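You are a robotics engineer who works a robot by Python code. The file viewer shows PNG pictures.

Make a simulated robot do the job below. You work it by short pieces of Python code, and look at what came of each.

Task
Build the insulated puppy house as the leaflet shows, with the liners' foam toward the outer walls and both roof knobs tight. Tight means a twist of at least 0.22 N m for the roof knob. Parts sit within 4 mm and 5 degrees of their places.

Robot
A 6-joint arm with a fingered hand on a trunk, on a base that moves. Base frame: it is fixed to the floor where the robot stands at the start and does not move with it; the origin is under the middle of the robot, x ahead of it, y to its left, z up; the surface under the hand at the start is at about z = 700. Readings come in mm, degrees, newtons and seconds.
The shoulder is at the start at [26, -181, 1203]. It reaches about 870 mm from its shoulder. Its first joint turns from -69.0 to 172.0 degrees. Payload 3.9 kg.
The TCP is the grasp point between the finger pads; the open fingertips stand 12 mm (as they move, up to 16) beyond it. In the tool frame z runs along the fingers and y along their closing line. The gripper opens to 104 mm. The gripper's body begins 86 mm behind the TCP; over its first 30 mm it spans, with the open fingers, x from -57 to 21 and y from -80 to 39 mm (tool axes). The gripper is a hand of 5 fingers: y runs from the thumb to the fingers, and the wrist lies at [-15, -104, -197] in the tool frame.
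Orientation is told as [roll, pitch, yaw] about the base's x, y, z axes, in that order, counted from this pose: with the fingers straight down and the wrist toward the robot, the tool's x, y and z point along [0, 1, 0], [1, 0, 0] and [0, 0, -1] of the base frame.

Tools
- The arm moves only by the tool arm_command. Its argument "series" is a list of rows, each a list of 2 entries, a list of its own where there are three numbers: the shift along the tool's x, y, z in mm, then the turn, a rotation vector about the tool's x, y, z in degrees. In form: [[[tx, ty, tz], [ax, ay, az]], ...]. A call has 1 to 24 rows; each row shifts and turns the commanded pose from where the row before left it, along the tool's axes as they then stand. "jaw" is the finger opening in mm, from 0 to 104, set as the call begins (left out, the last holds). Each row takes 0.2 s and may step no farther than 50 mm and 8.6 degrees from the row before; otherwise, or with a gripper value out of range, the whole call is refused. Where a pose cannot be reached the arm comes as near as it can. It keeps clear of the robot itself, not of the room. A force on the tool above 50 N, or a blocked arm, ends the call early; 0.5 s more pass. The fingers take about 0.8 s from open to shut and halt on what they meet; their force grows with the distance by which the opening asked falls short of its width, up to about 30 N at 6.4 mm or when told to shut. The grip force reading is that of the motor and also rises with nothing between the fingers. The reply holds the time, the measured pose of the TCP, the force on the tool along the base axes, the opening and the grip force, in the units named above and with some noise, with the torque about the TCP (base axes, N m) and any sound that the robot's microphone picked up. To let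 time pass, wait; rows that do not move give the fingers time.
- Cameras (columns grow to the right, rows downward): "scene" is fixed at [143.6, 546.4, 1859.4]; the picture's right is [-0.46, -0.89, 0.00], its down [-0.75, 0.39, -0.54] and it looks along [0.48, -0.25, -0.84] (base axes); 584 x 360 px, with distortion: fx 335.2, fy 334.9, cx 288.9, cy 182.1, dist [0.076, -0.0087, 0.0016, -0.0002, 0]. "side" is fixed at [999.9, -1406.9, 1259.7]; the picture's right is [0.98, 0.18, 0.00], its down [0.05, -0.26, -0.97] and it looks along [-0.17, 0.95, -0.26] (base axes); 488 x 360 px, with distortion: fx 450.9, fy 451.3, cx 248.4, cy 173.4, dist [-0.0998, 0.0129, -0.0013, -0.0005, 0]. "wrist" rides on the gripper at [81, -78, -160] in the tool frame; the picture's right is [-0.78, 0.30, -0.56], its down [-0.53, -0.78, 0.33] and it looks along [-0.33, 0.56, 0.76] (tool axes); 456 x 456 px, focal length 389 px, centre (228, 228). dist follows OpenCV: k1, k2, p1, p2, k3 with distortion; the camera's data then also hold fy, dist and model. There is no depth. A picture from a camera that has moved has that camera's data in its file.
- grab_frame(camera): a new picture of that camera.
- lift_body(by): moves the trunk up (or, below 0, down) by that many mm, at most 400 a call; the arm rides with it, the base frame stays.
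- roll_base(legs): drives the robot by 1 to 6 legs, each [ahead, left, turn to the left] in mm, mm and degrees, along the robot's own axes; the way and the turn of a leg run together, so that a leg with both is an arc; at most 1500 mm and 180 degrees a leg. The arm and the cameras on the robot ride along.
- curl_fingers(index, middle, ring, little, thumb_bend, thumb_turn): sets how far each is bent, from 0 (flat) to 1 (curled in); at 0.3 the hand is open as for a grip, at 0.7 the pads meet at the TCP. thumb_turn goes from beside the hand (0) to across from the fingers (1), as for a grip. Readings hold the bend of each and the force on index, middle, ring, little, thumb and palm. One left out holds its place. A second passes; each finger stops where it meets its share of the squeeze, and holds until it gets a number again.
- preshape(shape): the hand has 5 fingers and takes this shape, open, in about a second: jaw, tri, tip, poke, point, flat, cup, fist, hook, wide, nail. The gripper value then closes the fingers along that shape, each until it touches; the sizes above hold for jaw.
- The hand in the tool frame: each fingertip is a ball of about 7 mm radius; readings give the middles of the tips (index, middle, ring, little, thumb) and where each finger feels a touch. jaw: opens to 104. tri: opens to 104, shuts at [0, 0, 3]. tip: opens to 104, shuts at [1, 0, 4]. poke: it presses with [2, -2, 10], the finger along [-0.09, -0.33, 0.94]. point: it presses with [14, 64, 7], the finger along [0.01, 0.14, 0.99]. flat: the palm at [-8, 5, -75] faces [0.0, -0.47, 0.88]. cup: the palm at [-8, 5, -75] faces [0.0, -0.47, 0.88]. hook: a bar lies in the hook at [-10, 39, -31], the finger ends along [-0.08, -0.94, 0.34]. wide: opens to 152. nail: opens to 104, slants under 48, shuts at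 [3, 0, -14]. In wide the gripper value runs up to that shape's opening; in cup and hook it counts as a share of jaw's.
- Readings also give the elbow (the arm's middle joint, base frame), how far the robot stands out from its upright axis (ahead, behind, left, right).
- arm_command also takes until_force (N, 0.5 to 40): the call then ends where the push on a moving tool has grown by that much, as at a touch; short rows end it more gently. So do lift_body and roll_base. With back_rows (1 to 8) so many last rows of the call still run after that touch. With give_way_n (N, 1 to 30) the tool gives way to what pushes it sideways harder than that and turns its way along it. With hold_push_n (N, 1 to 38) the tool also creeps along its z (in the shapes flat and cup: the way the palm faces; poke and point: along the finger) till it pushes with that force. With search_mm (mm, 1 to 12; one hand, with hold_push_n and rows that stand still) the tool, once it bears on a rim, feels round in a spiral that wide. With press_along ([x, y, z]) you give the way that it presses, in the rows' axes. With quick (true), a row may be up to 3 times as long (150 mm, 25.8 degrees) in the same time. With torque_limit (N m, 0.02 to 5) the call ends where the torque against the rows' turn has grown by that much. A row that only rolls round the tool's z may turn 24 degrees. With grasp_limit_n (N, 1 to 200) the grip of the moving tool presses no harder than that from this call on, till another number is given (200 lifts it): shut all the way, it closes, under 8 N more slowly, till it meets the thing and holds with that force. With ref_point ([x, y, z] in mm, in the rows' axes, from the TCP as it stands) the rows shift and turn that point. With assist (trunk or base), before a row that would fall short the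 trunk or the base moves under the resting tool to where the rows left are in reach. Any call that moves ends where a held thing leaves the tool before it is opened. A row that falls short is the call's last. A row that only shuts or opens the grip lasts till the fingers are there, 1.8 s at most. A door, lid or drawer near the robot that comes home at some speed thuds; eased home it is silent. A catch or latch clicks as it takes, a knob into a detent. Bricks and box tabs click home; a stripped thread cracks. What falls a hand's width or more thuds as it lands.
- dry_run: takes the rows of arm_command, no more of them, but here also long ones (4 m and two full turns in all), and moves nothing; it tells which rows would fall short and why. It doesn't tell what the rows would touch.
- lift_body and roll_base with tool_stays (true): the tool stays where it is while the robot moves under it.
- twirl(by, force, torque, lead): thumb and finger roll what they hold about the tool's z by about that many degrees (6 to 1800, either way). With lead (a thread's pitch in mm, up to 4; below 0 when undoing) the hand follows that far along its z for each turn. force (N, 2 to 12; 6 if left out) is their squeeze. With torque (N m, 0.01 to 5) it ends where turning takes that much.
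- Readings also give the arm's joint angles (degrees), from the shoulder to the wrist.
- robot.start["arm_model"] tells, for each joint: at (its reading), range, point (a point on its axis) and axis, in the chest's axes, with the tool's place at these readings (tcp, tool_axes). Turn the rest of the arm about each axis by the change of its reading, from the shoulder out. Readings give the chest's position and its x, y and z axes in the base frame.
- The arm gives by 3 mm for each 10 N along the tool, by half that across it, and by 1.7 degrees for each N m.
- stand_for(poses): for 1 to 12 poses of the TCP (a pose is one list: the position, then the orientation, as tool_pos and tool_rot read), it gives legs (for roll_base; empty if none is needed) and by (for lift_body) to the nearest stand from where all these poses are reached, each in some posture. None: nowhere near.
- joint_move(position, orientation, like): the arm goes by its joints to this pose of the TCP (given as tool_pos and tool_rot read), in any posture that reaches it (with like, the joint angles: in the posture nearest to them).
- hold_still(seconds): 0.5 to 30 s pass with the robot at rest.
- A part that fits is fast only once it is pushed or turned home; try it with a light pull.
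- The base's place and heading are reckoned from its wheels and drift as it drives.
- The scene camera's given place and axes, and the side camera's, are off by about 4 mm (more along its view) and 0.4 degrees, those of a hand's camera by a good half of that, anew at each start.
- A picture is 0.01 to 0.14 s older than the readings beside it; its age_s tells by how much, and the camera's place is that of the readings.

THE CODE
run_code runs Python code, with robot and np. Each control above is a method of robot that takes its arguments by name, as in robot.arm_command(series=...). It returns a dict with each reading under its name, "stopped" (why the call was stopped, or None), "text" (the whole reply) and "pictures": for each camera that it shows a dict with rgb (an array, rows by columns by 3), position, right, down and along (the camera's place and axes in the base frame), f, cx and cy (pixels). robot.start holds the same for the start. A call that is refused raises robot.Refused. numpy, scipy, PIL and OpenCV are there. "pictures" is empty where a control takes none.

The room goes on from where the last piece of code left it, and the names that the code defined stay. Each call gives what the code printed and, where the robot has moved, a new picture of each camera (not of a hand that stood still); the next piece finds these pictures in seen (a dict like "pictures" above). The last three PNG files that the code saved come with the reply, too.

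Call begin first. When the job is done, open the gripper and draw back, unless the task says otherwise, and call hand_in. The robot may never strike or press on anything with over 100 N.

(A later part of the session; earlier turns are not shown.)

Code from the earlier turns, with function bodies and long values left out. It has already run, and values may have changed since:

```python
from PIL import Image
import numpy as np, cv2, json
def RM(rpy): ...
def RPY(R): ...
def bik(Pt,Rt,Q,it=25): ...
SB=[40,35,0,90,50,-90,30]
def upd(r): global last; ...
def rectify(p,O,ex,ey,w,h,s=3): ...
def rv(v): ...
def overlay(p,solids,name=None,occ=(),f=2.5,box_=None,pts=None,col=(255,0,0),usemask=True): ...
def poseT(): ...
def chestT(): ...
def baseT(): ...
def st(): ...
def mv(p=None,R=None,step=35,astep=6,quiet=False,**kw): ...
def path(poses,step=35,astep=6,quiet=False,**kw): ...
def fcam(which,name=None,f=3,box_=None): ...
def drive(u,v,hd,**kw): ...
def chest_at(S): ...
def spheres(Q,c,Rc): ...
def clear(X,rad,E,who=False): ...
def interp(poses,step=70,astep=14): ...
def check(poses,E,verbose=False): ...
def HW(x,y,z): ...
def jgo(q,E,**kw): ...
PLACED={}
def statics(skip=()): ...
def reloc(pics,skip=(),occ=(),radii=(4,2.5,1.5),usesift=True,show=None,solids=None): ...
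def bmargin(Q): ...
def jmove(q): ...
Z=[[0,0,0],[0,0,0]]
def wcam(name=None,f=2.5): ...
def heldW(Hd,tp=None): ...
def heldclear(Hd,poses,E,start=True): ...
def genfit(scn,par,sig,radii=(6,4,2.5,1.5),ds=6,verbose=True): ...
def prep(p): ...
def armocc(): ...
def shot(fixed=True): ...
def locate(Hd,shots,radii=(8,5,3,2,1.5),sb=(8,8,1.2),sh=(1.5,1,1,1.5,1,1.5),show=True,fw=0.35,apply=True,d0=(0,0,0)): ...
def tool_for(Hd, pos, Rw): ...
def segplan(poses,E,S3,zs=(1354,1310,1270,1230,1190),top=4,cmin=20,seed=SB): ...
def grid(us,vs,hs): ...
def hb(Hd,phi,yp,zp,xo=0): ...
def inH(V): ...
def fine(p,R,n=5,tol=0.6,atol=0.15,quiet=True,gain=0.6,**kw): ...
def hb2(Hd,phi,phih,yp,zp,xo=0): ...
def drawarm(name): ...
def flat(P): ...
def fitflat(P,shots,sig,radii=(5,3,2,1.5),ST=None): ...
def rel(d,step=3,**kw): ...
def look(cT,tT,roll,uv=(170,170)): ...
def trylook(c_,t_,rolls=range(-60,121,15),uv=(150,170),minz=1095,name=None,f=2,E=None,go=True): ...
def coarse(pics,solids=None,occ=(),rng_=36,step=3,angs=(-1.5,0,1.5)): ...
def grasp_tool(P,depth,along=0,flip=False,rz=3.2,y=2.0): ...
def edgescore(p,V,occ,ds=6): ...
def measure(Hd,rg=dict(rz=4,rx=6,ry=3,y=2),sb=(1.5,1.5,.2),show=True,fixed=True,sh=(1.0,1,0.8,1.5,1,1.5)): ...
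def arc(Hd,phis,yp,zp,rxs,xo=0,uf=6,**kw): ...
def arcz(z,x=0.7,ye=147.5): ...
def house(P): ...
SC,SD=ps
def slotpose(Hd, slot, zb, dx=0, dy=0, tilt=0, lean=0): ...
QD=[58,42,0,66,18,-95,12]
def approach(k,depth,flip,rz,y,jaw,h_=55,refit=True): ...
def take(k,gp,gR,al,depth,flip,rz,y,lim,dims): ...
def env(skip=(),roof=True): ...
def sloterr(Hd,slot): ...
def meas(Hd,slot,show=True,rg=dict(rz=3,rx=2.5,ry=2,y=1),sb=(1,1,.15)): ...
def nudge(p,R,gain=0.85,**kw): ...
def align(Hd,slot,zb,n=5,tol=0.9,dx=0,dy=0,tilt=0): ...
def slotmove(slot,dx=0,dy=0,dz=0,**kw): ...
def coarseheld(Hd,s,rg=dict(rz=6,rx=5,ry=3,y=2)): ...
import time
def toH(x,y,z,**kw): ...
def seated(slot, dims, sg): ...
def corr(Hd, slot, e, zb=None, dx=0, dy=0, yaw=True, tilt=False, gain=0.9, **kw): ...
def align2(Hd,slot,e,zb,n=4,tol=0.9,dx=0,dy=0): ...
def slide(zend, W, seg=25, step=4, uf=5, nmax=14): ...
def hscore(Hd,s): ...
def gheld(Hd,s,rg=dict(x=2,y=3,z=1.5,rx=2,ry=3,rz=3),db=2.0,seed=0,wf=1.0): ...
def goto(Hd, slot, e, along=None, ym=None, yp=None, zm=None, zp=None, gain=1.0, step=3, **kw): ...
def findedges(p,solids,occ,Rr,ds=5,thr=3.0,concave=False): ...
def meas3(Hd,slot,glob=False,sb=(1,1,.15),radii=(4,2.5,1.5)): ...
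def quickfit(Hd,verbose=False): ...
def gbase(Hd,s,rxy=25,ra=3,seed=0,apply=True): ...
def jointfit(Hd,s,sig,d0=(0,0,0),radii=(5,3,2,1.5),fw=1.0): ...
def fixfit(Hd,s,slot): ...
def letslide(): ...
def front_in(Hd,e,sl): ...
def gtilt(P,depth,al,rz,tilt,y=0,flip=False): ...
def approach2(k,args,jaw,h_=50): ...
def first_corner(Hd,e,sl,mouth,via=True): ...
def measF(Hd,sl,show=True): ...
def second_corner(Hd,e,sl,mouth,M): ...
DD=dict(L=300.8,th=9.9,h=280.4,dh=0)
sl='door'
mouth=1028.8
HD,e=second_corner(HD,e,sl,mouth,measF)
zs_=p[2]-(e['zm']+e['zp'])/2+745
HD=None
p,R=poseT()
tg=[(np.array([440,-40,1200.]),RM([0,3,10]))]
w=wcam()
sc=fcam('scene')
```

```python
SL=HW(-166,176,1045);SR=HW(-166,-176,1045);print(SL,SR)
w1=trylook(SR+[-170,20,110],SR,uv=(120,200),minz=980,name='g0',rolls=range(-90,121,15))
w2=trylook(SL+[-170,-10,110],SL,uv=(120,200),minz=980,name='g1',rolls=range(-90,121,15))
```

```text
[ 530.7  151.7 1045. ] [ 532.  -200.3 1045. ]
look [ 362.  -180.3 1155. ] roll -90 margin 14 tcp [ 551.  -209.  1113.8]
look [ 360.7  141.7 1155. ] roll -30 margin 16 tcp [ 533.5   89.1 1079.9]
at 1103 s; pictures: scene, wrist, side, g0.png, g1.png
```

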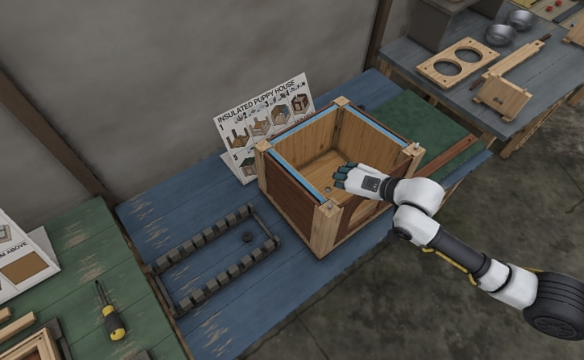

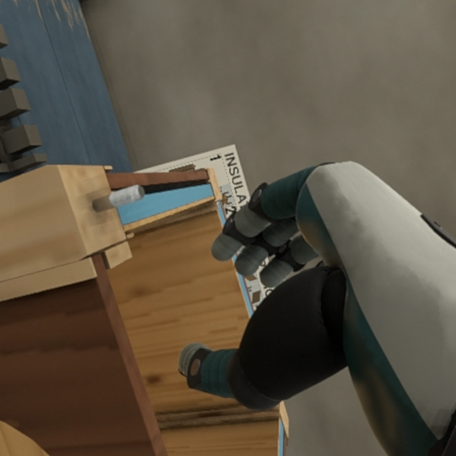

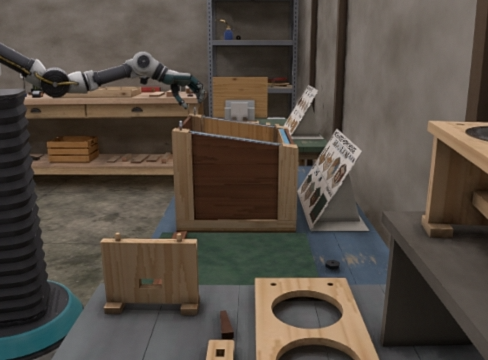

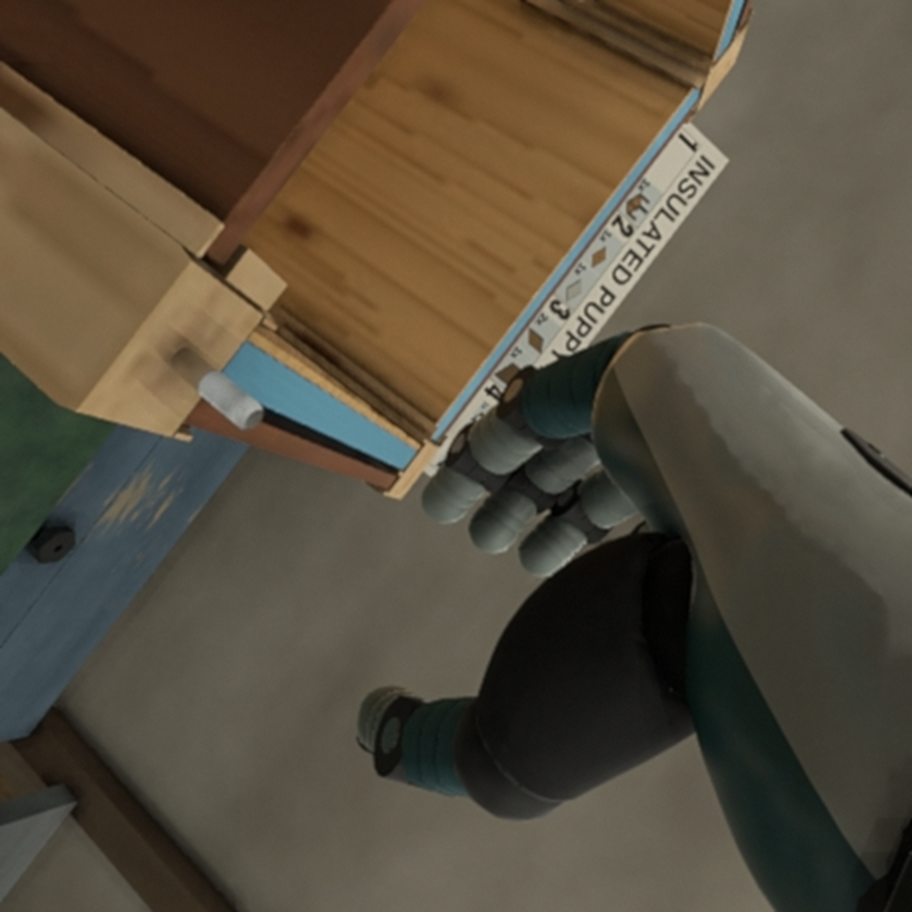

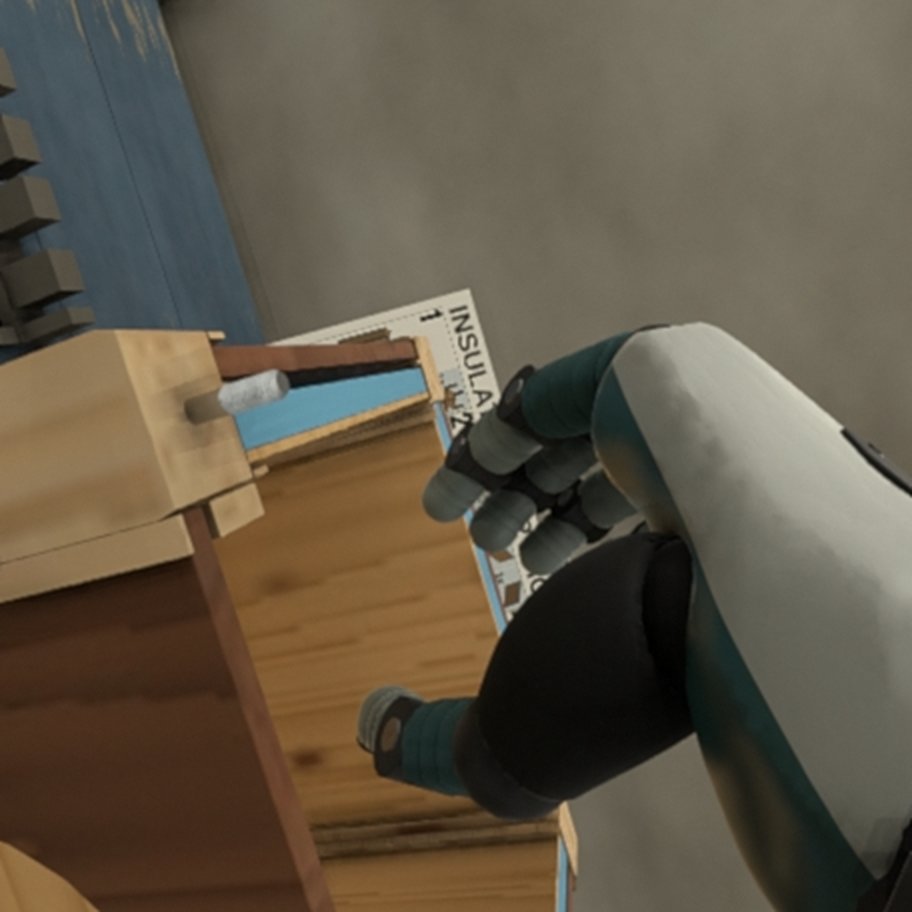

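```python
def gridimg(p,O,ex,ey,w,h,s=8,step=10):
    im=rectify(p,O,ex,ey,w,h,s).copy()
    for x in np.arange(0,w,step): im[::4,int(x*s)]=(255,0,0)
    for y in np.arange(0,h,step): im[int(y*s),::4]=(255,0,0)
    return im
ims=[]
for w_,S_ in ((w1,SR),(w2,SL)):
    o=reloc([w_],usesift=False)[0];ims.append(gridimg(o,S_+[0,30,25],[0,-1,0],[0,0,-1],60,60))
Image.fromarray(np.hstack(ims)).save('a.png')
mv(np.array([430,0,1150.]),RM([0,0,0]),quiet=True)
w3=trylook([330,-330,850],[520,-300,710],uv=(150,200),minz=760,name='g2',rolls=range(-90,121,15))
```

```text
x=-1.79(0.6) y=-2.03(0.9) a=0.12(0.1)
  n/med: [(613, 0.41)]
base [-251.4   45.7   18.5]
x=-0.11(0.6) y=-1.57(0.9) a=0.01(0.1)
  n/med: [(436, 0.46)]
base [-251.5   44.2   18.5]
no pose [330, -330, 850] [520, -300, 710]
at 1106 s; pictures: scene, wrist, side, a.png
```

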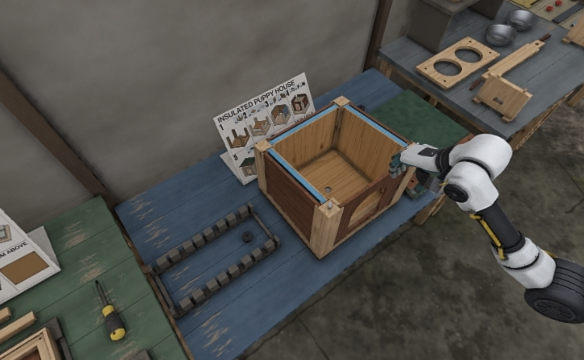

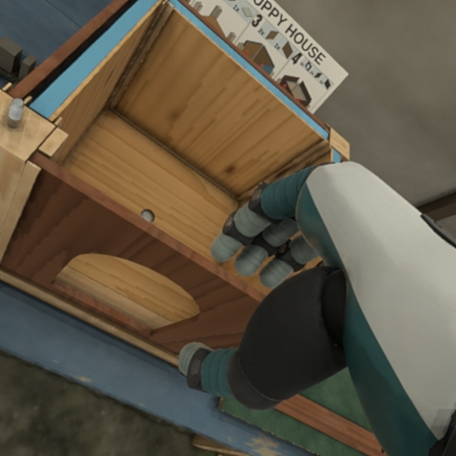

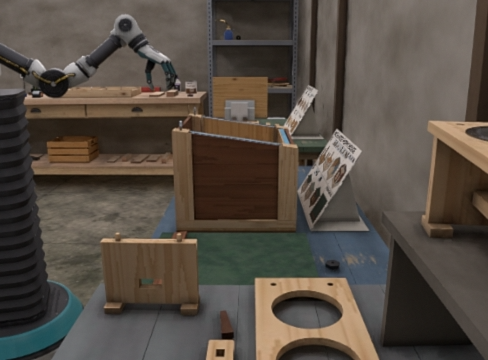

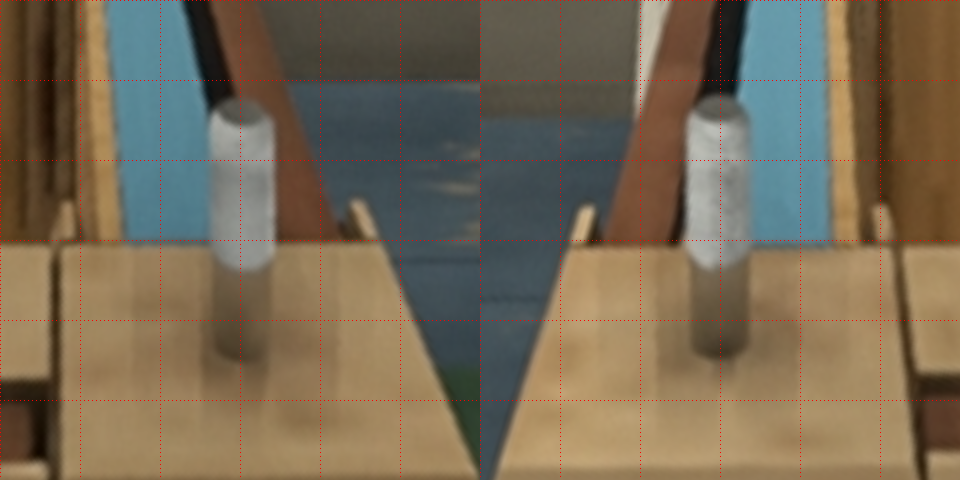

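```python
print(SB)
def arcpose(hinge,r,ang,v,rz=8,rx=0):
    # ang: roof angle above the horizontal (front edge raised); hinge=(u,z) of the rear edge; r from hinge to TCP
    a=np.radians(ang);p=np.array([hinge[0]-r*np.cos(a),v,hinge[1]+r*np.sin(a)])
    return p,RM([0,0,0])@rv([-(90-ang)-rx,0,0])@rv([0,0,-rz])
E=env(roof=False)
for a in (0,45,90): p_,R_=arcpose((835,705),435,a,-510);print(p_,R_[:,2],R_[:,1])
poses=[arcpose((835,705),500,0,-510,rx=-10)]+[arcpose((835,705),435,a,-510,rx=-10*(1-a/90)) for a in (0,15,30,45,60,75,90)]
t0=time.time();S=segplan(poses,E,grid((-300,-200,-100,0,100),range(-1000,101,100),range(-30,91,20)),zs=(1300,1200,1100,1000,910),top=4);print(time.time()-t0)
```

```text
[40, 35, 0, 90, 50, -90, 30]
[ 400. -510.  705.] [ 1.  0. -0.] [0.  0.1 1. ]
[ 527.4 -510.  1012.6] [ 0.7  0.  -0.7] [0.7 0.1 0.7]
[ 835. -510. 1140.] [ 0.  0. -1.] [1.  0.1 0. ]
[   0. -600.   50.] score 15
    z 1300  -99/144   -99/94     17/135    17/231    18/120    21/78     21/91  
    z 1200   14/68     16/68      8/135     6/231     6/97      8/65      8/85  
    z 1100   10/68     10/68    -99/135   -19/235    -3/110    -3/125     1/134 
    z 1000  -78/132    -3/68    -82/135   -57/235    -9/86     -9/147   -99/180 
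    z 910  -64/132   -57/68    -99/146   -46/235    -9/78     -9/156   -99/181 
[   0. -400.   30.] score 7
    z 1300  -99/137   -99/76     19/135    14/231    12/183    16/157    17/166 
    z 1200  -81/132   -77/68     13/135    -6/196   -99/161     6/109    10/146 
    z 1100 -102/132    19/68    -99/128   -99/191   -99/102     2/78    -99/175 
    z 1000  -93/132   -80/68    -12/135   -23/163   -99/30    -11/140   -99/196 
    z 910    6/68    -16/68    -16/135   -31/17    -25/62    -15/153   -99/181 
[  100. -1000.    90.] score 5
    z 1300  -99/306   -99/265   -99/188    18/97     18/32     16/32      5/69  
    z 1200  -99/258   -99/222    15/103    17/70     10/11      8/7     -99/47  
    z 1100  -14/132     4/68     13/100    16/49      6/49      5/37    -99/46  
    z 1000    8/68     11/68     11/111    14/76      6/70      6/52    -17/52  
    z 910    4/68      9/68      9/121    14/83      8/72     -6/57    -99/57  
[   0. -800.   70.] score 4
    z 1300  -99/213   -99/188    16/135    16/179    24/70     21/53      3/83  
    z 1200   -1/68      2/68     12/135    12/127    12/60     10/34    -99/60  
    z 1100    8/68      8/68      6/135     6/133     4/98      4/86    -99/93  
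    z 1000    1/68      0/68     -3/135    -1/100     1/100     1/128   -99/128 
    z 910   -9/132   -10/68    -10/135    -3/83      3/83      3/137   -99/125 
3.373164653778076
at 1106 s; pictures: none, as the robot has not moved
```

```python
def trunkclear(X,rad,S):
    # X (N,k,3); S (N,4): base u,v,heading,chest z
    d=np.linalg.norm(X[:,:,:2]-S[:,None,:2],axis=2)-215;dz=X[:,:,2]-(S[:,None,3]-165)
    return (np.where(dz>0,np.hypot(np.maximum(d,0),dz),d)-rad)[:,2:].min(1)
def evalpath(poses,S3,zs,E,seeds=(SB,),trace=False):
    # zs: chest height for each pose
    S3=np.array(S3,float);N=len(S3);best=None
    for seed in seeds:
        Q=np.tile(np.array(seed,float),(N,1));mg=np.full(N,99.);cl=np.full(N,999.);idx=np.arange(N);first=True;tr=[]
        for k in range(len(poses)-1):
            seg=list(interp(poses[k:k+2]))
            for j,(p,R) in enumerate(seg):
                if k and j==0: continue
                z=zs[k]+(zs[k+1]-zs[k])*j/max(1,len(seg)-1);S=np.c_[S3[idx],np.full(len(idx),z)];c,Rc=chest_at(S)
                Qn,e=bik(np.einsum('nji,nj->ni',Rc,p-c),Rc.transpose(0,2,1)@R,Q[idx],it=25 if first else 6)
                m=np.minimum(np.minimum(bmargin(Qn),np.abs(Qn[:,5])-8),Qn[:,3]-20);m[e>3]=-99
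                if not first: m[np.abs(Qn-Q[idx]).max(1)>50]=-99
                X,rad=spheres(Qn,c,Rc);c_=np.minimum(clear(X,rad,E),trunkclear(X,rad,S));first=False
                Q[idx]=Qn;mg[idx]=np.minimum(mg[idx],m);cl[idx]=np.minimum(cl[idx],c_)
                if trace and (j==len(seg)-1 or (k==0 and j==0)): print('  ',p,round(z),Qn[0].round(),'m',round(m[0]),'c',round(c_[0]))
                idx=idx[mg[idx]>-5]
                if len(idx)==0: break
            if len(idx)==0: break
        sc_=np.minimum(np.minimum(mg,22),(cl-15)*0.5+8)
        if best is None: best=(sc_,mg,cl)
        else: w=sc_>best[0];best=tuple(np.where(w,a,b) for a,b in zip((sc_,mg,cl),best))
    return best
G=grid(range(-400,101,50),range(-1000,101,100),range(-30,91,10));res=[]
t0=time.time()
for z0,z1 in ((1200,1330),(1100,1330),(1000,1300),(920,1250),(1150,1250),(1050,1200)):
    zs=[z0]+list(np.interp([0,15,30,45,60,75,90],[0,15,75,90],[z0,z0,z1,z1]))
    sc_,mg,cl=evalpath(poses,G,zs,E,seeds=(SB,[10,30,0,70,90,40,-60]))
    for i in np.argsort(-sc_)[:3]: print(z0,z1,G[i],round(sc_[i]),round(mg[i]),round(cl[i]))
print(time.time()-t0)
```

```text
1200 1330 [-150, -300, 60] -5 -5 44
1200 1330 [-250, -300, 40] -5 -5 51
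1200 1330 [-350, -500, 90] -5 -5 49
1100 1330 [-400, -400, 40] -5 -5 68
1100 1330 [50, -200, 70] -5 -5 20
1100 1330 [-300, -300, 90] -5 -5 68
1000 1300 [-150, -400, 80] -5 -5 50
1000 1300 [-200, -1000, 70] -5 -5 26
1000 1300 [-300, -900, 70] -5 -5 32
920 1250 [-200, -500, 60] -5 -5 68
920 1250 [-400, -100, 0] -6 -6 132
920 1250 [-150, -600, 60] -6 -6 10
1150 1250 [-350, -200, 30] -5 -5 78
1150 1250 [-250, -200, 30] -5 -5 96
1150 1250 [-200, -300, 80] -5 -5 71
1050 1200 [-200, -400, 40] -5 -5 68
1050 1200 [-200, -1000, 80] -5 -5 42
1050 1200 [-400, -800, 50] -5 -5 82
4.4805731773376465
at 1106 s; pictures: none, as the robot has not moved
```

```python
seeds=(SB,[10,30,0,70,90,40,-60],[20,10,0,60,-90,-40,90],[0,40,0,90,90,-40,-90],[10,30,0,70,0,40,0])
G=grid(range(-500,51,50),range(-1100,201,100),range(-40,91,10));t0=time.time()
for rx in (-10,):
  ps=[arcpose((835,705),500,0,-510,rx=rx),arcpose((835,705),435,0,-510,rx=rx),arcpose((835,705),435,5,-510,rx=rx)]
  for z in (900,1000,1100,1200):
    sc_,mg,cl=evalpath(ps,G,[z]*3,E,seeds=seeds)
    for i in np.argsort(-sc_)[:4]: print(rx,z,G[i],round(sc_[i]),round(mg[i]),round(cl[i]),'n>10:',(sc_>10).sum())
print(time.time()-t0)
```

```text
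-10 900 [-200, -1000, 90] 22 35 64 n>10: 154
-10 900 [-100, 100, -40] 22 24 68 n>10: 154
-10 900 [-250, -400, 30] 22 29 68 n>10: 154
-10 900 [-250, -500, 40] 22 27 68 n>10: 154
-10 1000 [-200, -400, 40] 22 31 68 n>10: 132
-10 1000 [-400, -500, 40] 22 25 68 n>10: 132
-10 1000 [-400, -500, 60] 22 28 68 n>10: 132
-10 1000 [-400, -500, 50] 22 29 68 n>10: 132
-10 1100 [-300, -800, 90] 22 24 59 n>10: 73
-10 1100 [-350, -700, 90] 22 25 68 n>10: 73
-10 1100 [-150, -400, 40] 22 25 46 n>10: 73
-10 1100 [-350, -700, 80] 22 22 68 n>10: 73
-10 1200 [-250, -600, 90] 10 12 20 n>10: 1
-10 1200 [-250, -500, 70] 9 9 21 n>10: 1
-10 1200 [-150, -400, 60] 9 9 16 n>10: 1
-10 1200 [-200, -500, 90] 8 8 18 n>10: 1
8.942728757858276
at 1106 s; pictures: none, as the robot has not moved
```

```python
AN=[0,15,30,45,60,75,90]
def swing(D,rx0=-10):
    ps=[arcpose((835,705),500,0,-510,rx=rx0)]
    for a in AN: ps.append(arcpose((835-D*min(a/60,1),705),435,a,-510,rx=rx0*(1-a/90)))
    return ps
G=grid(range(-400,1,50),range(-1000,101,100),range(-20,91,10));t0=time.time()
for D in (120,240,330):
  for z0,z1 in ((920,1250),(1000,1300),(1080,1330)):
    zs=[z0]+list(np.interp(AN,[0,60,90],[z0,z1,z1]))
    sc_,mg,cl=evalpath(swing(D),G,zs,E,seeds=seeds[:4])
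    for i in np.argsort(-sc_)[:2]: print(D,z0,z1,G[i],round(sc_[i]),round(mg[i]),round(cl[i]),'n>10:',(sc_>10).sum())
print(time.time()-t0)
```

```text
120 920 1250 [-100, 0, -20] -5 -5 132 n>10: 0
120 920 1250 [-200, -500, 60] -5 -5 68 n>10: 0
120 1000 1300 [-100, -400, 30] 3 3 6 n>10: 0
120 1000 1300 [-150, -300, 0] -5 -5 13 n>10: 0
120 1080 1330 [-100, -400, 30] 4 9 6 n>10: 0
120 1080 1330 [-100, -400, 90] -5 -5 6 n>10: 0
240 920 1250 [-250, -500, 40] 6 6 29 n>10: 0
240 920 1250 [-200, -900, 80] 0 0 5 n>10: 0
240 1000 1300 [-250, -500, 40] 6 12 11 n>10: 0
240 1000 1300 [-250, -400, 30] 5 5 68 n>10: 0
240 1080 1330 [-200, -400, 30] 10 10 31 n>10: 1
240 1080 1330 [-200, -900, 90] 5 13 9 n>10: 1
330 920 1250 [-350, -600, 50] 15 15 37 n>10: 2
330 920 1250 [-350, -500, 40] 12 12 68 n>10: 2
330 1000 1300 [-350, -500, 40] 14 14 46 n>10: 2
330 1000 1300 [-200, -1000, 90] 13 13 25 n>10: 2
330 1080 1330 [-350, -500, 40] 13 13 27 n>10: 2
330 1080 1330 [-300, -400, 30] 12 12 42 n>10: 2
14.936594247817993
at 1106 s; pictures: none, as the robot has not moved
```

```python
jgo(QD,env());drive(-330,-510,42)
upd(robot.lift_body(by=-150));print(chestT()[0])
E=env()
ps_=[(np.array([440,-470,1020.]),RM([0,5,15]))]
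if check(ps_,E): path(ps_)
upd(robot.hold_still(seconds=0.6));w=wcam();o=coarse([w],rng_=30,step=3,angs=(-2,-1,0,1,2));w4=reloc(o,show='c.png',usesift=False)[0]
```

```text
check: margin 20 err 0.0 clear 148 ('stud-1', 14) qend [ 58.  42.   0.  66.  18. -95.  12.]
T pos [ 439.  -360.6 1215.1] rot [ -0.1   2.9 -17.6] F [0.1 0.4 0.2] M [-0.02, -0.01, 0.03] open 45.0 grip 0.1 ff [0.0, 0.0, 0.0, 0.0, 0.0, 0.0] q [ 58  42   0  67  18 -95  13] stop None
T pos [ 461.9 -632.2 1218.1] rot [-0.1  2.9  4.9] F [ 0.1 -0.5 -0.5] M [0.02, -0.0, -0.03] open 45.0 grip 0.1 ff [0.0, 0.0, 0.0, 0.0, 0.0, 0.0] q [ 58  42   0  67  18 -95  13] stop None
base [-333.8 -516.4   40.9]
[-331.1 -526.3 1196. ]
check: margin 17 err 0.0 clear 168 ('stool', 14) qend [ 61.  25.   0.  68.   9. -96.  11.]
T pos [ 441.  -469.  1023.3] rot [-0.2  4.8 15. ] F [-0.1 -0.3 -0.1] M [0.04, 0.01, 0.01] open 45.0 grip 0.0 ff [0.0, 0.0, 0.1, 0.0, 0.0, 0.0] q [ 61  25   0  68   9 -95  11] stop None
coarse [(142, [2.0, -3.0, 1.0]), (142, [-1.0, -6.0, 1.0])] median 47
x=0.86(0.9) y=5.41(1.6) a=-0.26(0.1)
  n/med: [(106, 0.13)]
base [-330.9 -514.    41.6]
at 1120 s; pictures: scene, wrist, side, c.png
```

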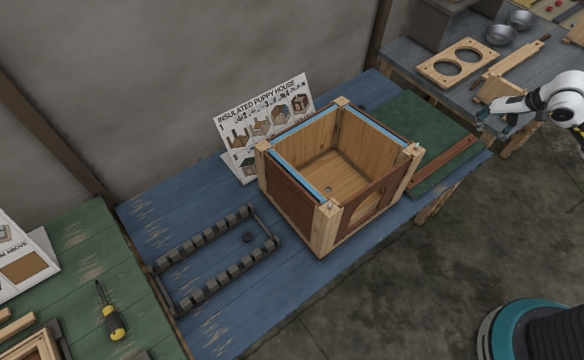

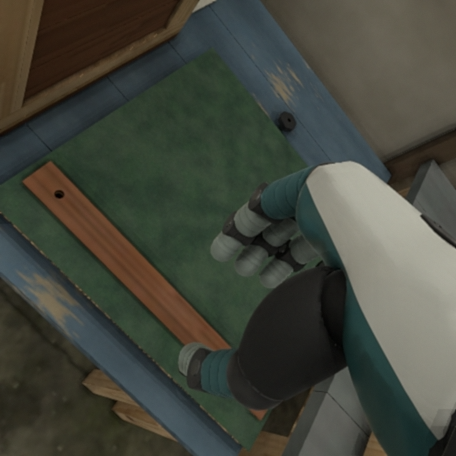

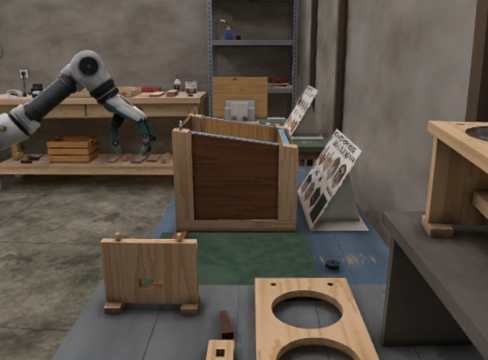

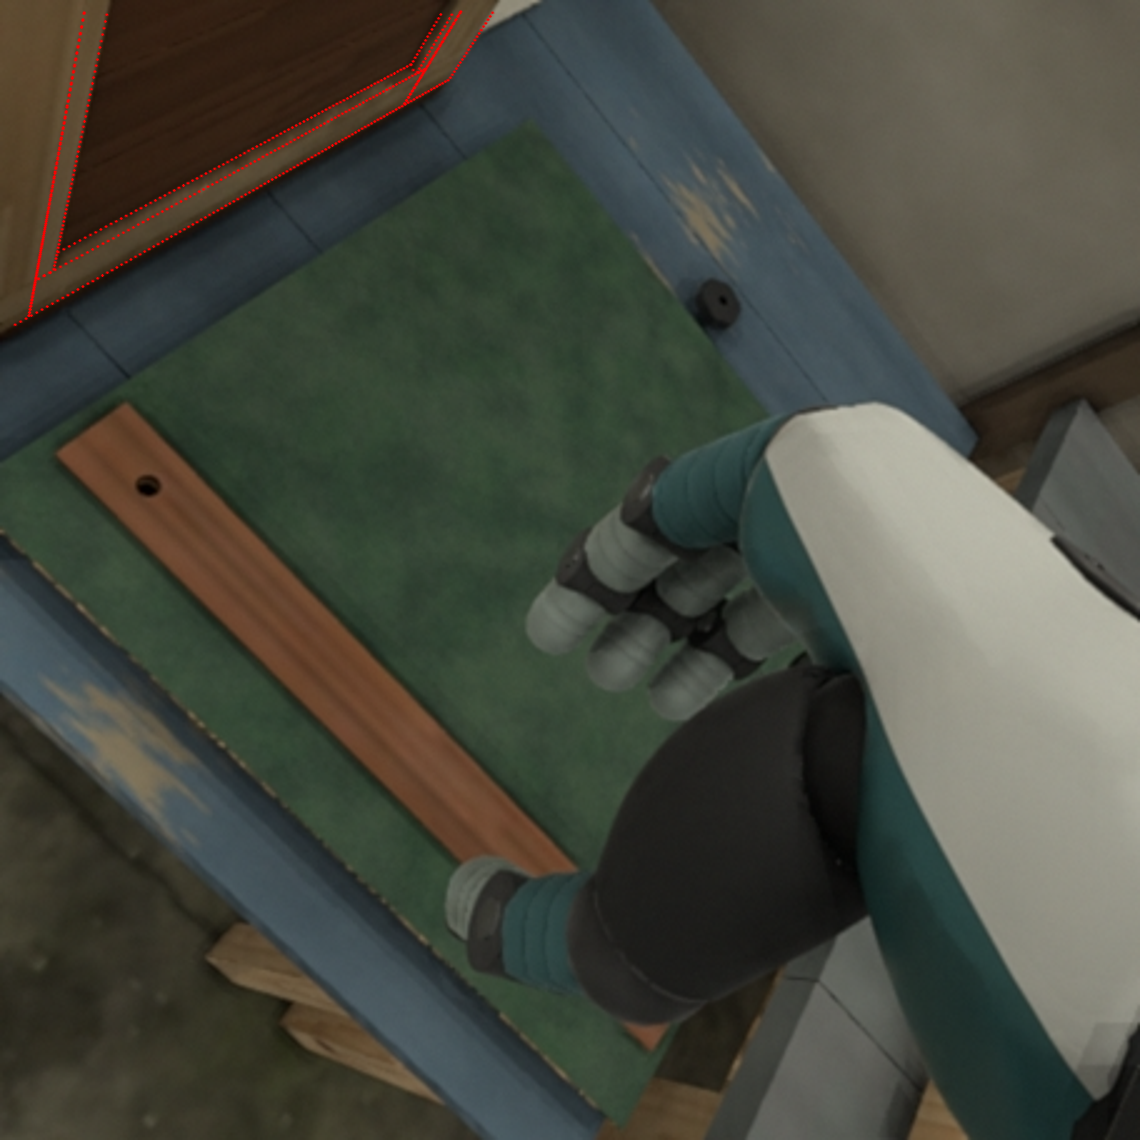

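```python
import inspect, time
sc=fcam('scene','a.png',2.5);sd=fcam('side','b.png',2.5);w=wcam('c.png',2);st();print(baseT(),chestT()[0]);print(SC['position'],SD['position'])
```

```text
T pos [ 443.8 -456.8 1020.9] rot [-0.1  4.8 15.7] F [-0.1 -0.3 -0.2] M [-0.01, -0.03, 0.03] open 45.0 grip 0.1 ff [0.0, 0.0, 0.0, 0.0, 0.0, 0.0] q [ 61  25   0  68   9 -95  11] stop None
   | mean force: [0.14, 0.43, 0.08]
[-330.9 -514.    41.6] [-328.2 -522.9 1195.5]
[ 238.9  516.5 1857.5] [  747.8 -1555.2  1254. ]
at 1120 s; pictures: a.png, b.png, c.png
```

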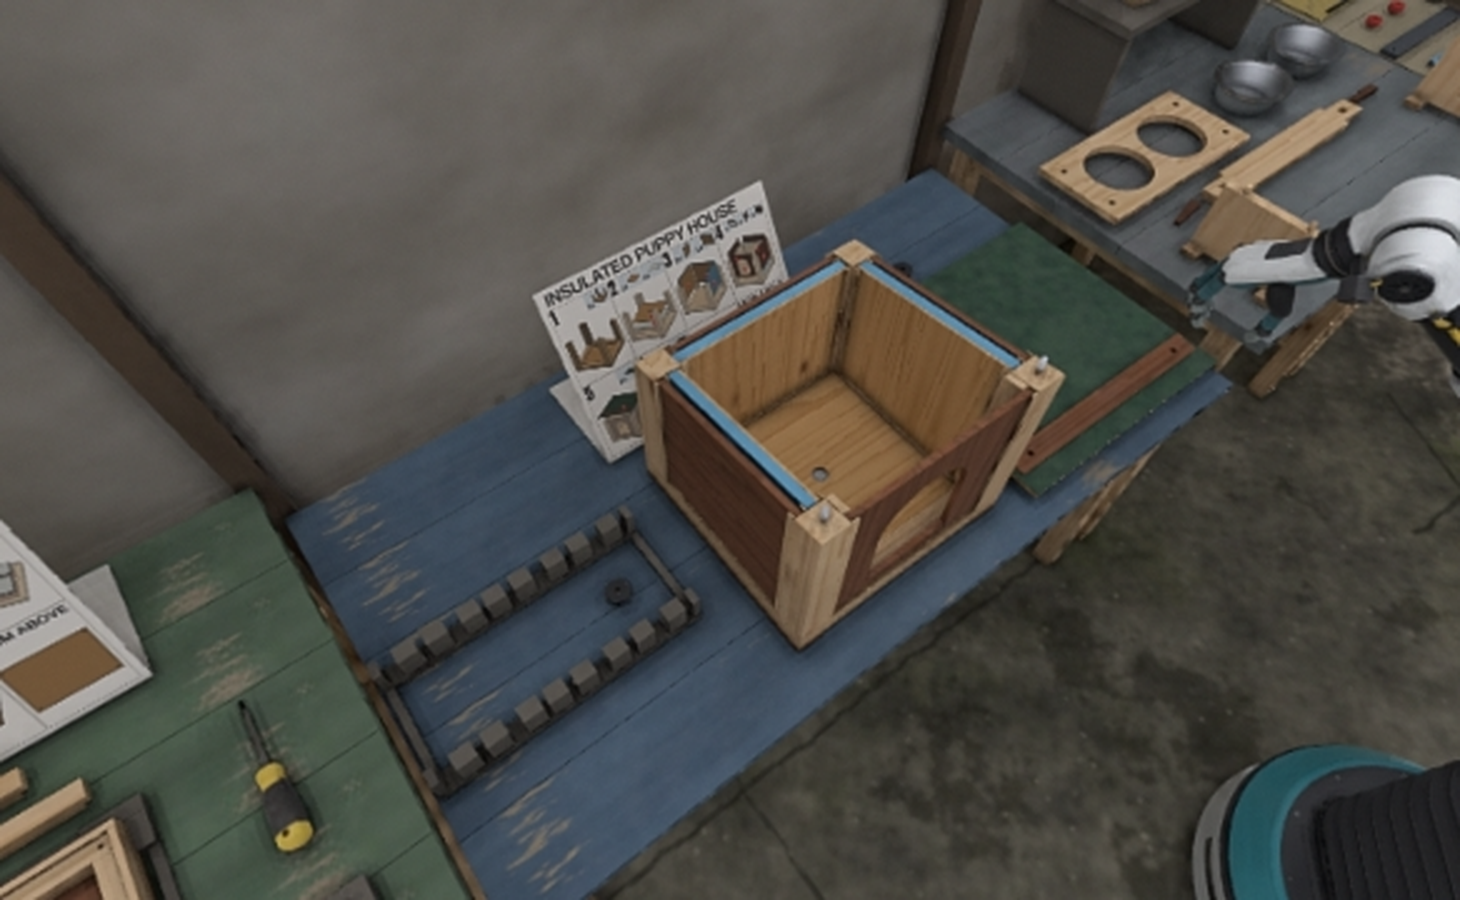

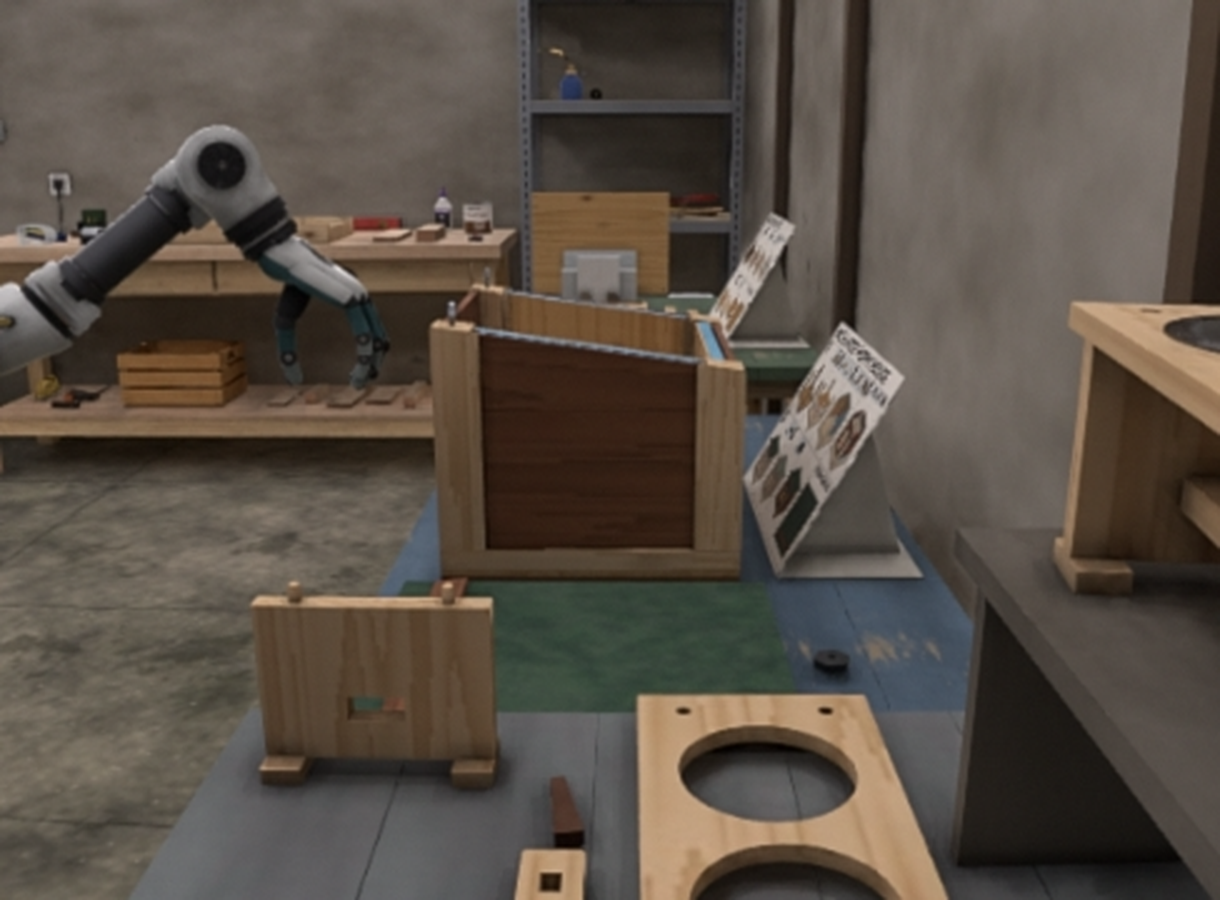

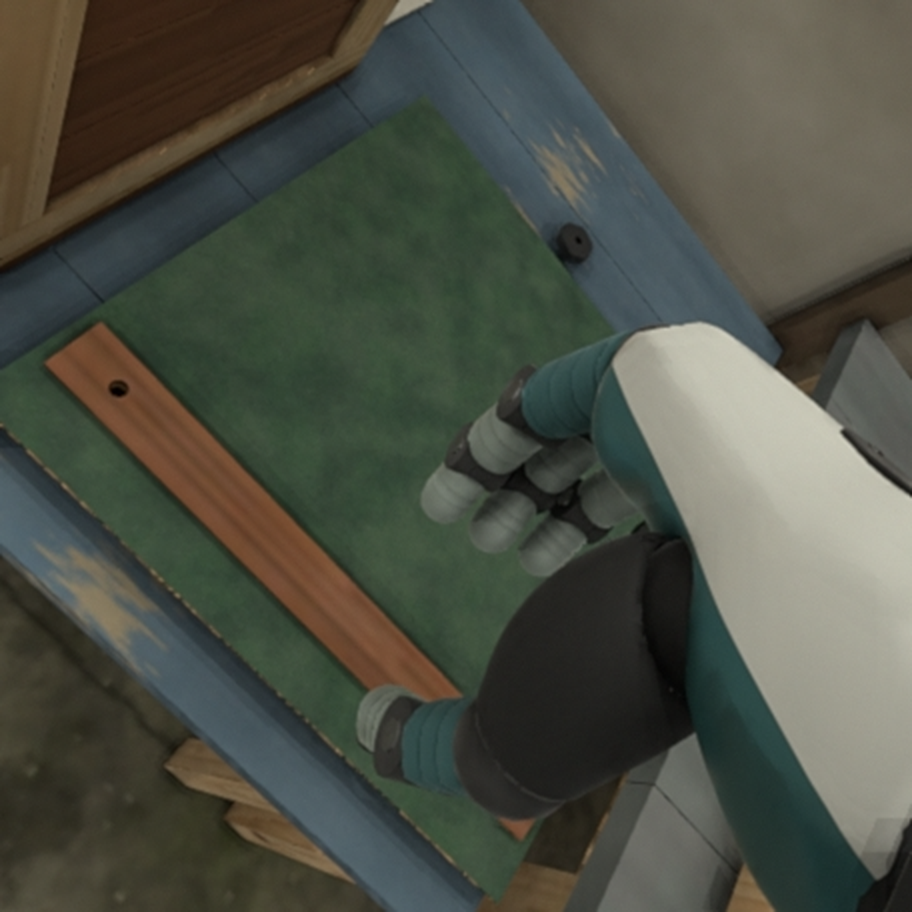

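```python
E=env()
r0=prep(wcam())
r1=trylook(np.array([250,-400,1000.]),np.array([520,-380,705.]),minz=830,name='r1',uv=(130,200))
st()
```

```text
look [ 250. -400. 1000.] roll -60 margin 20 tcp [ 416.  -427.1  900.3]
T pos [ 412.  -425.5  899.7] rot [-34.6  12.3  60.2] F [-0.9 -0.4  0.2] M [-0.02, 0.0, -0.01] open 45.0 grip 0.2 ff [0.0, 0.0, 0.0, 0.0, 0.1, 0.0] q [ 42  15   0  78  -2 -80 -40] stop None
   | mean force: [-0.18, 0.23, -0.07]
at 1124 s; pictures: scene, wrist, side, r1.png
```

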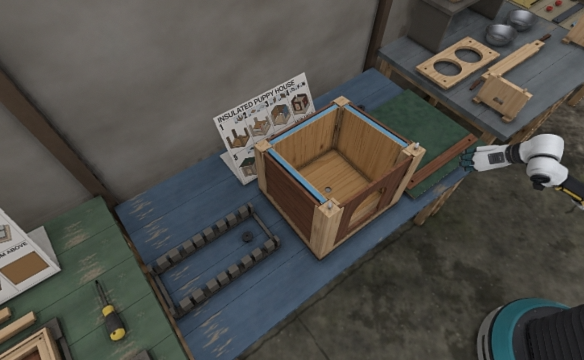

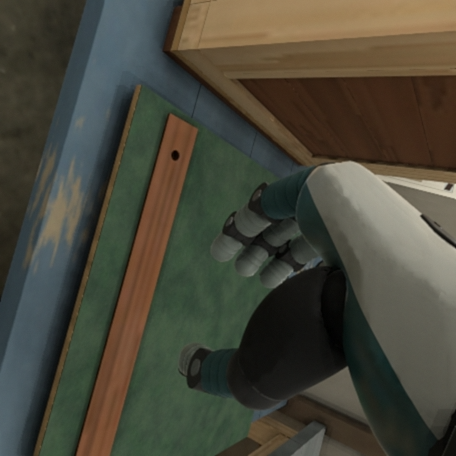

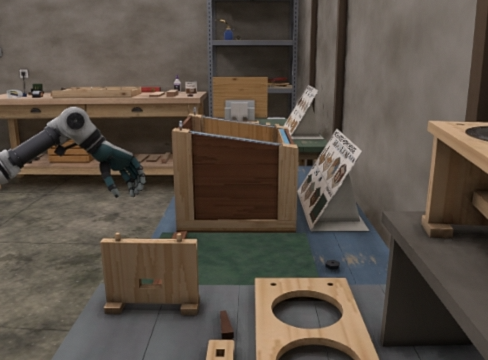

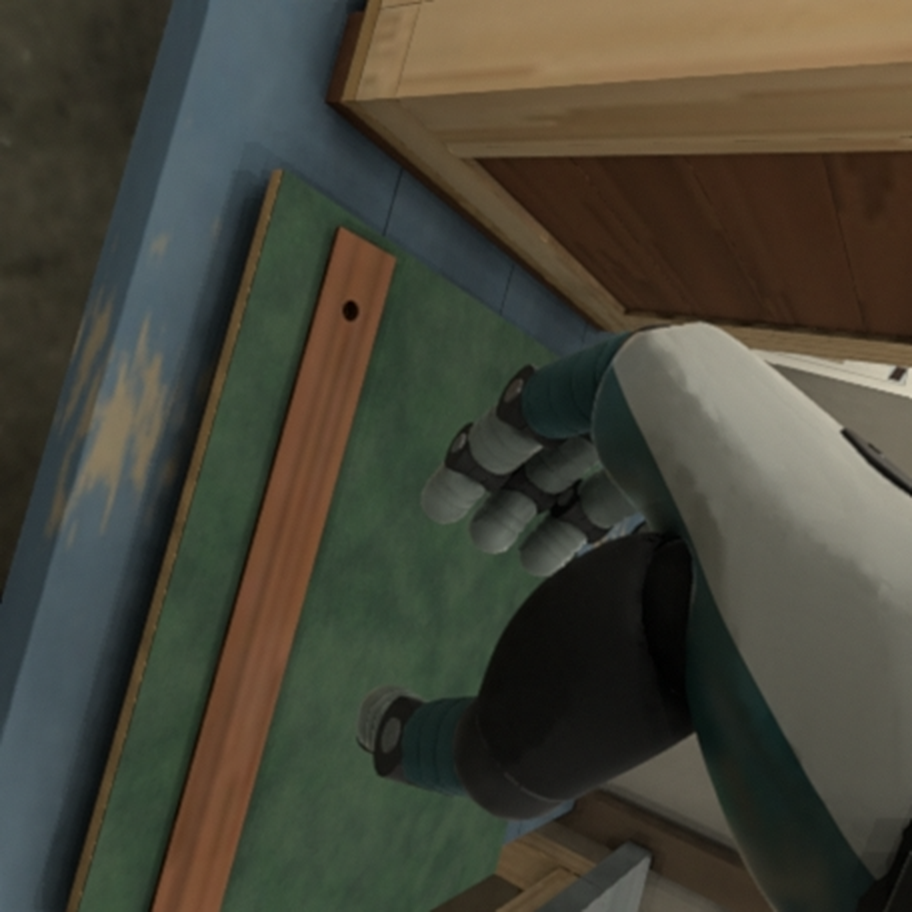

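```python
mv(poseT()[0]+[-150,0,30],quiet=True)
upd(robot.lift_body(by=-130,tool_stays=True));st();print(chestT()[0])
r2=trylook(np.array([130,-420,790.]),np.array([480,-430,705.]),minz=640,name='r2',uv=(130,200),rolls=range(-120,121,15),go=False)
```

```text
T pos [ 266.2 -424.8  930.8] rot [-34.6  12.2  60.2] F [-0.3  0.1 -0.5] M [-0.01, 0.01, 0.02] open 45.0 grip 0.1 ff [0.0, 0.0, 0.0, 0.0, 0.1, 0.1] q [  41    3    0  118  -15 -114  -46] stop None
   | out of reach, approached as far as the arm can: row 1
[-314.4 -509.7 1119.1]
no pose [ 130. -420.  790.] [ 480. -430.  705.]
at 1127 s; pictures: scene, wrist, side
```

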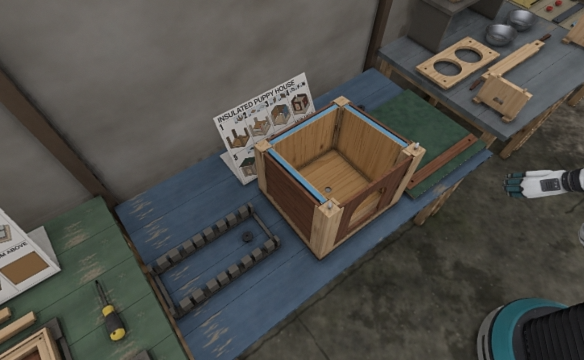

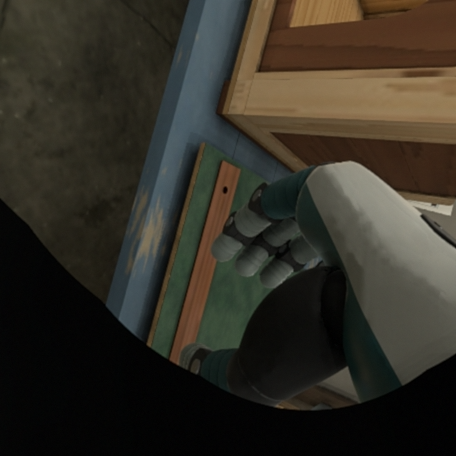

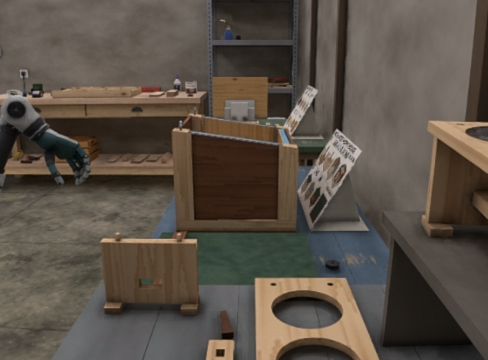

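```python
p,R=arcpose((835,705),500,0,-510,rx=-10)
print(p,RPY(R),R.round(2))
for tgt in [(np.array([320,-470,900.]),R),(np.array([330,-480,800.]),R),(np.array([330,-480,740.]),R)]:
    check([tgt],E)
```

```text
[ 335. -510.  705.] [-38.3 -77.2  39. ] [[-0.   0.2  1. ]
 [ 1.   0.1  0. ]
 [-0.1  1.  -0.2]]
check: margin 1 err 0.0 clear 248 ('table', 14) qend [   0.   24.    0.   98. -104.  -46.  110.]
check: margin 1 err 0.0 clear 173 ('table', 14) qend [   1.   22.    0.   80. -120.  -52.  131.]
check: margin 1 err 0.0 clear 145 ('table', 14) qend [   5.   19.    0.   66. -130.  -58.  142.]
at 1127 s; pictures: none, as the robot has not moved
```

```python
RH=R
mv([320,-470,900.],RH);upd(robot.hold_still(seconds=0.5));r2=prep(wcam('a.png',2))
mv([300,-480,760.],RH);upd(robot.hold_still(seconds=0.5));r3=prep(wcam('b.png',2));print(r2['position'],r3['position'],r3['along'])
```

```text
T pos [ 319.4 -470.2  899.9] rot [-38.8 -77.7  39.6] F [-0.2  1.3  0.5] M [0.0, 0.04, 0.0] open 45.0 grip 0.0 ff [0.0, 0.1, 0.1, 0.0, 0.0, 0.0] q [   1   24    0   97 -105  -46  111] stop None
T pos [ 301.8 -478.7  757.9] rot [-37.3 -77.1  38.1] F [0.  0.3 0. ] M [0.0, 0.01, 0.01] open 45.0 grip 0.0 ff [0.0, 0.1, 0.0, 0.1, 0.0, 0.1] q [   0   18    0   75 -127  -57  137] stop None
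[ 141.1 -396.2  839.5] [ 123.  -406.2  699.5] [ 0.9 -0.3  0.5]
at 1133 s; pictures: scene, wrist, side, a.png, b.png
```

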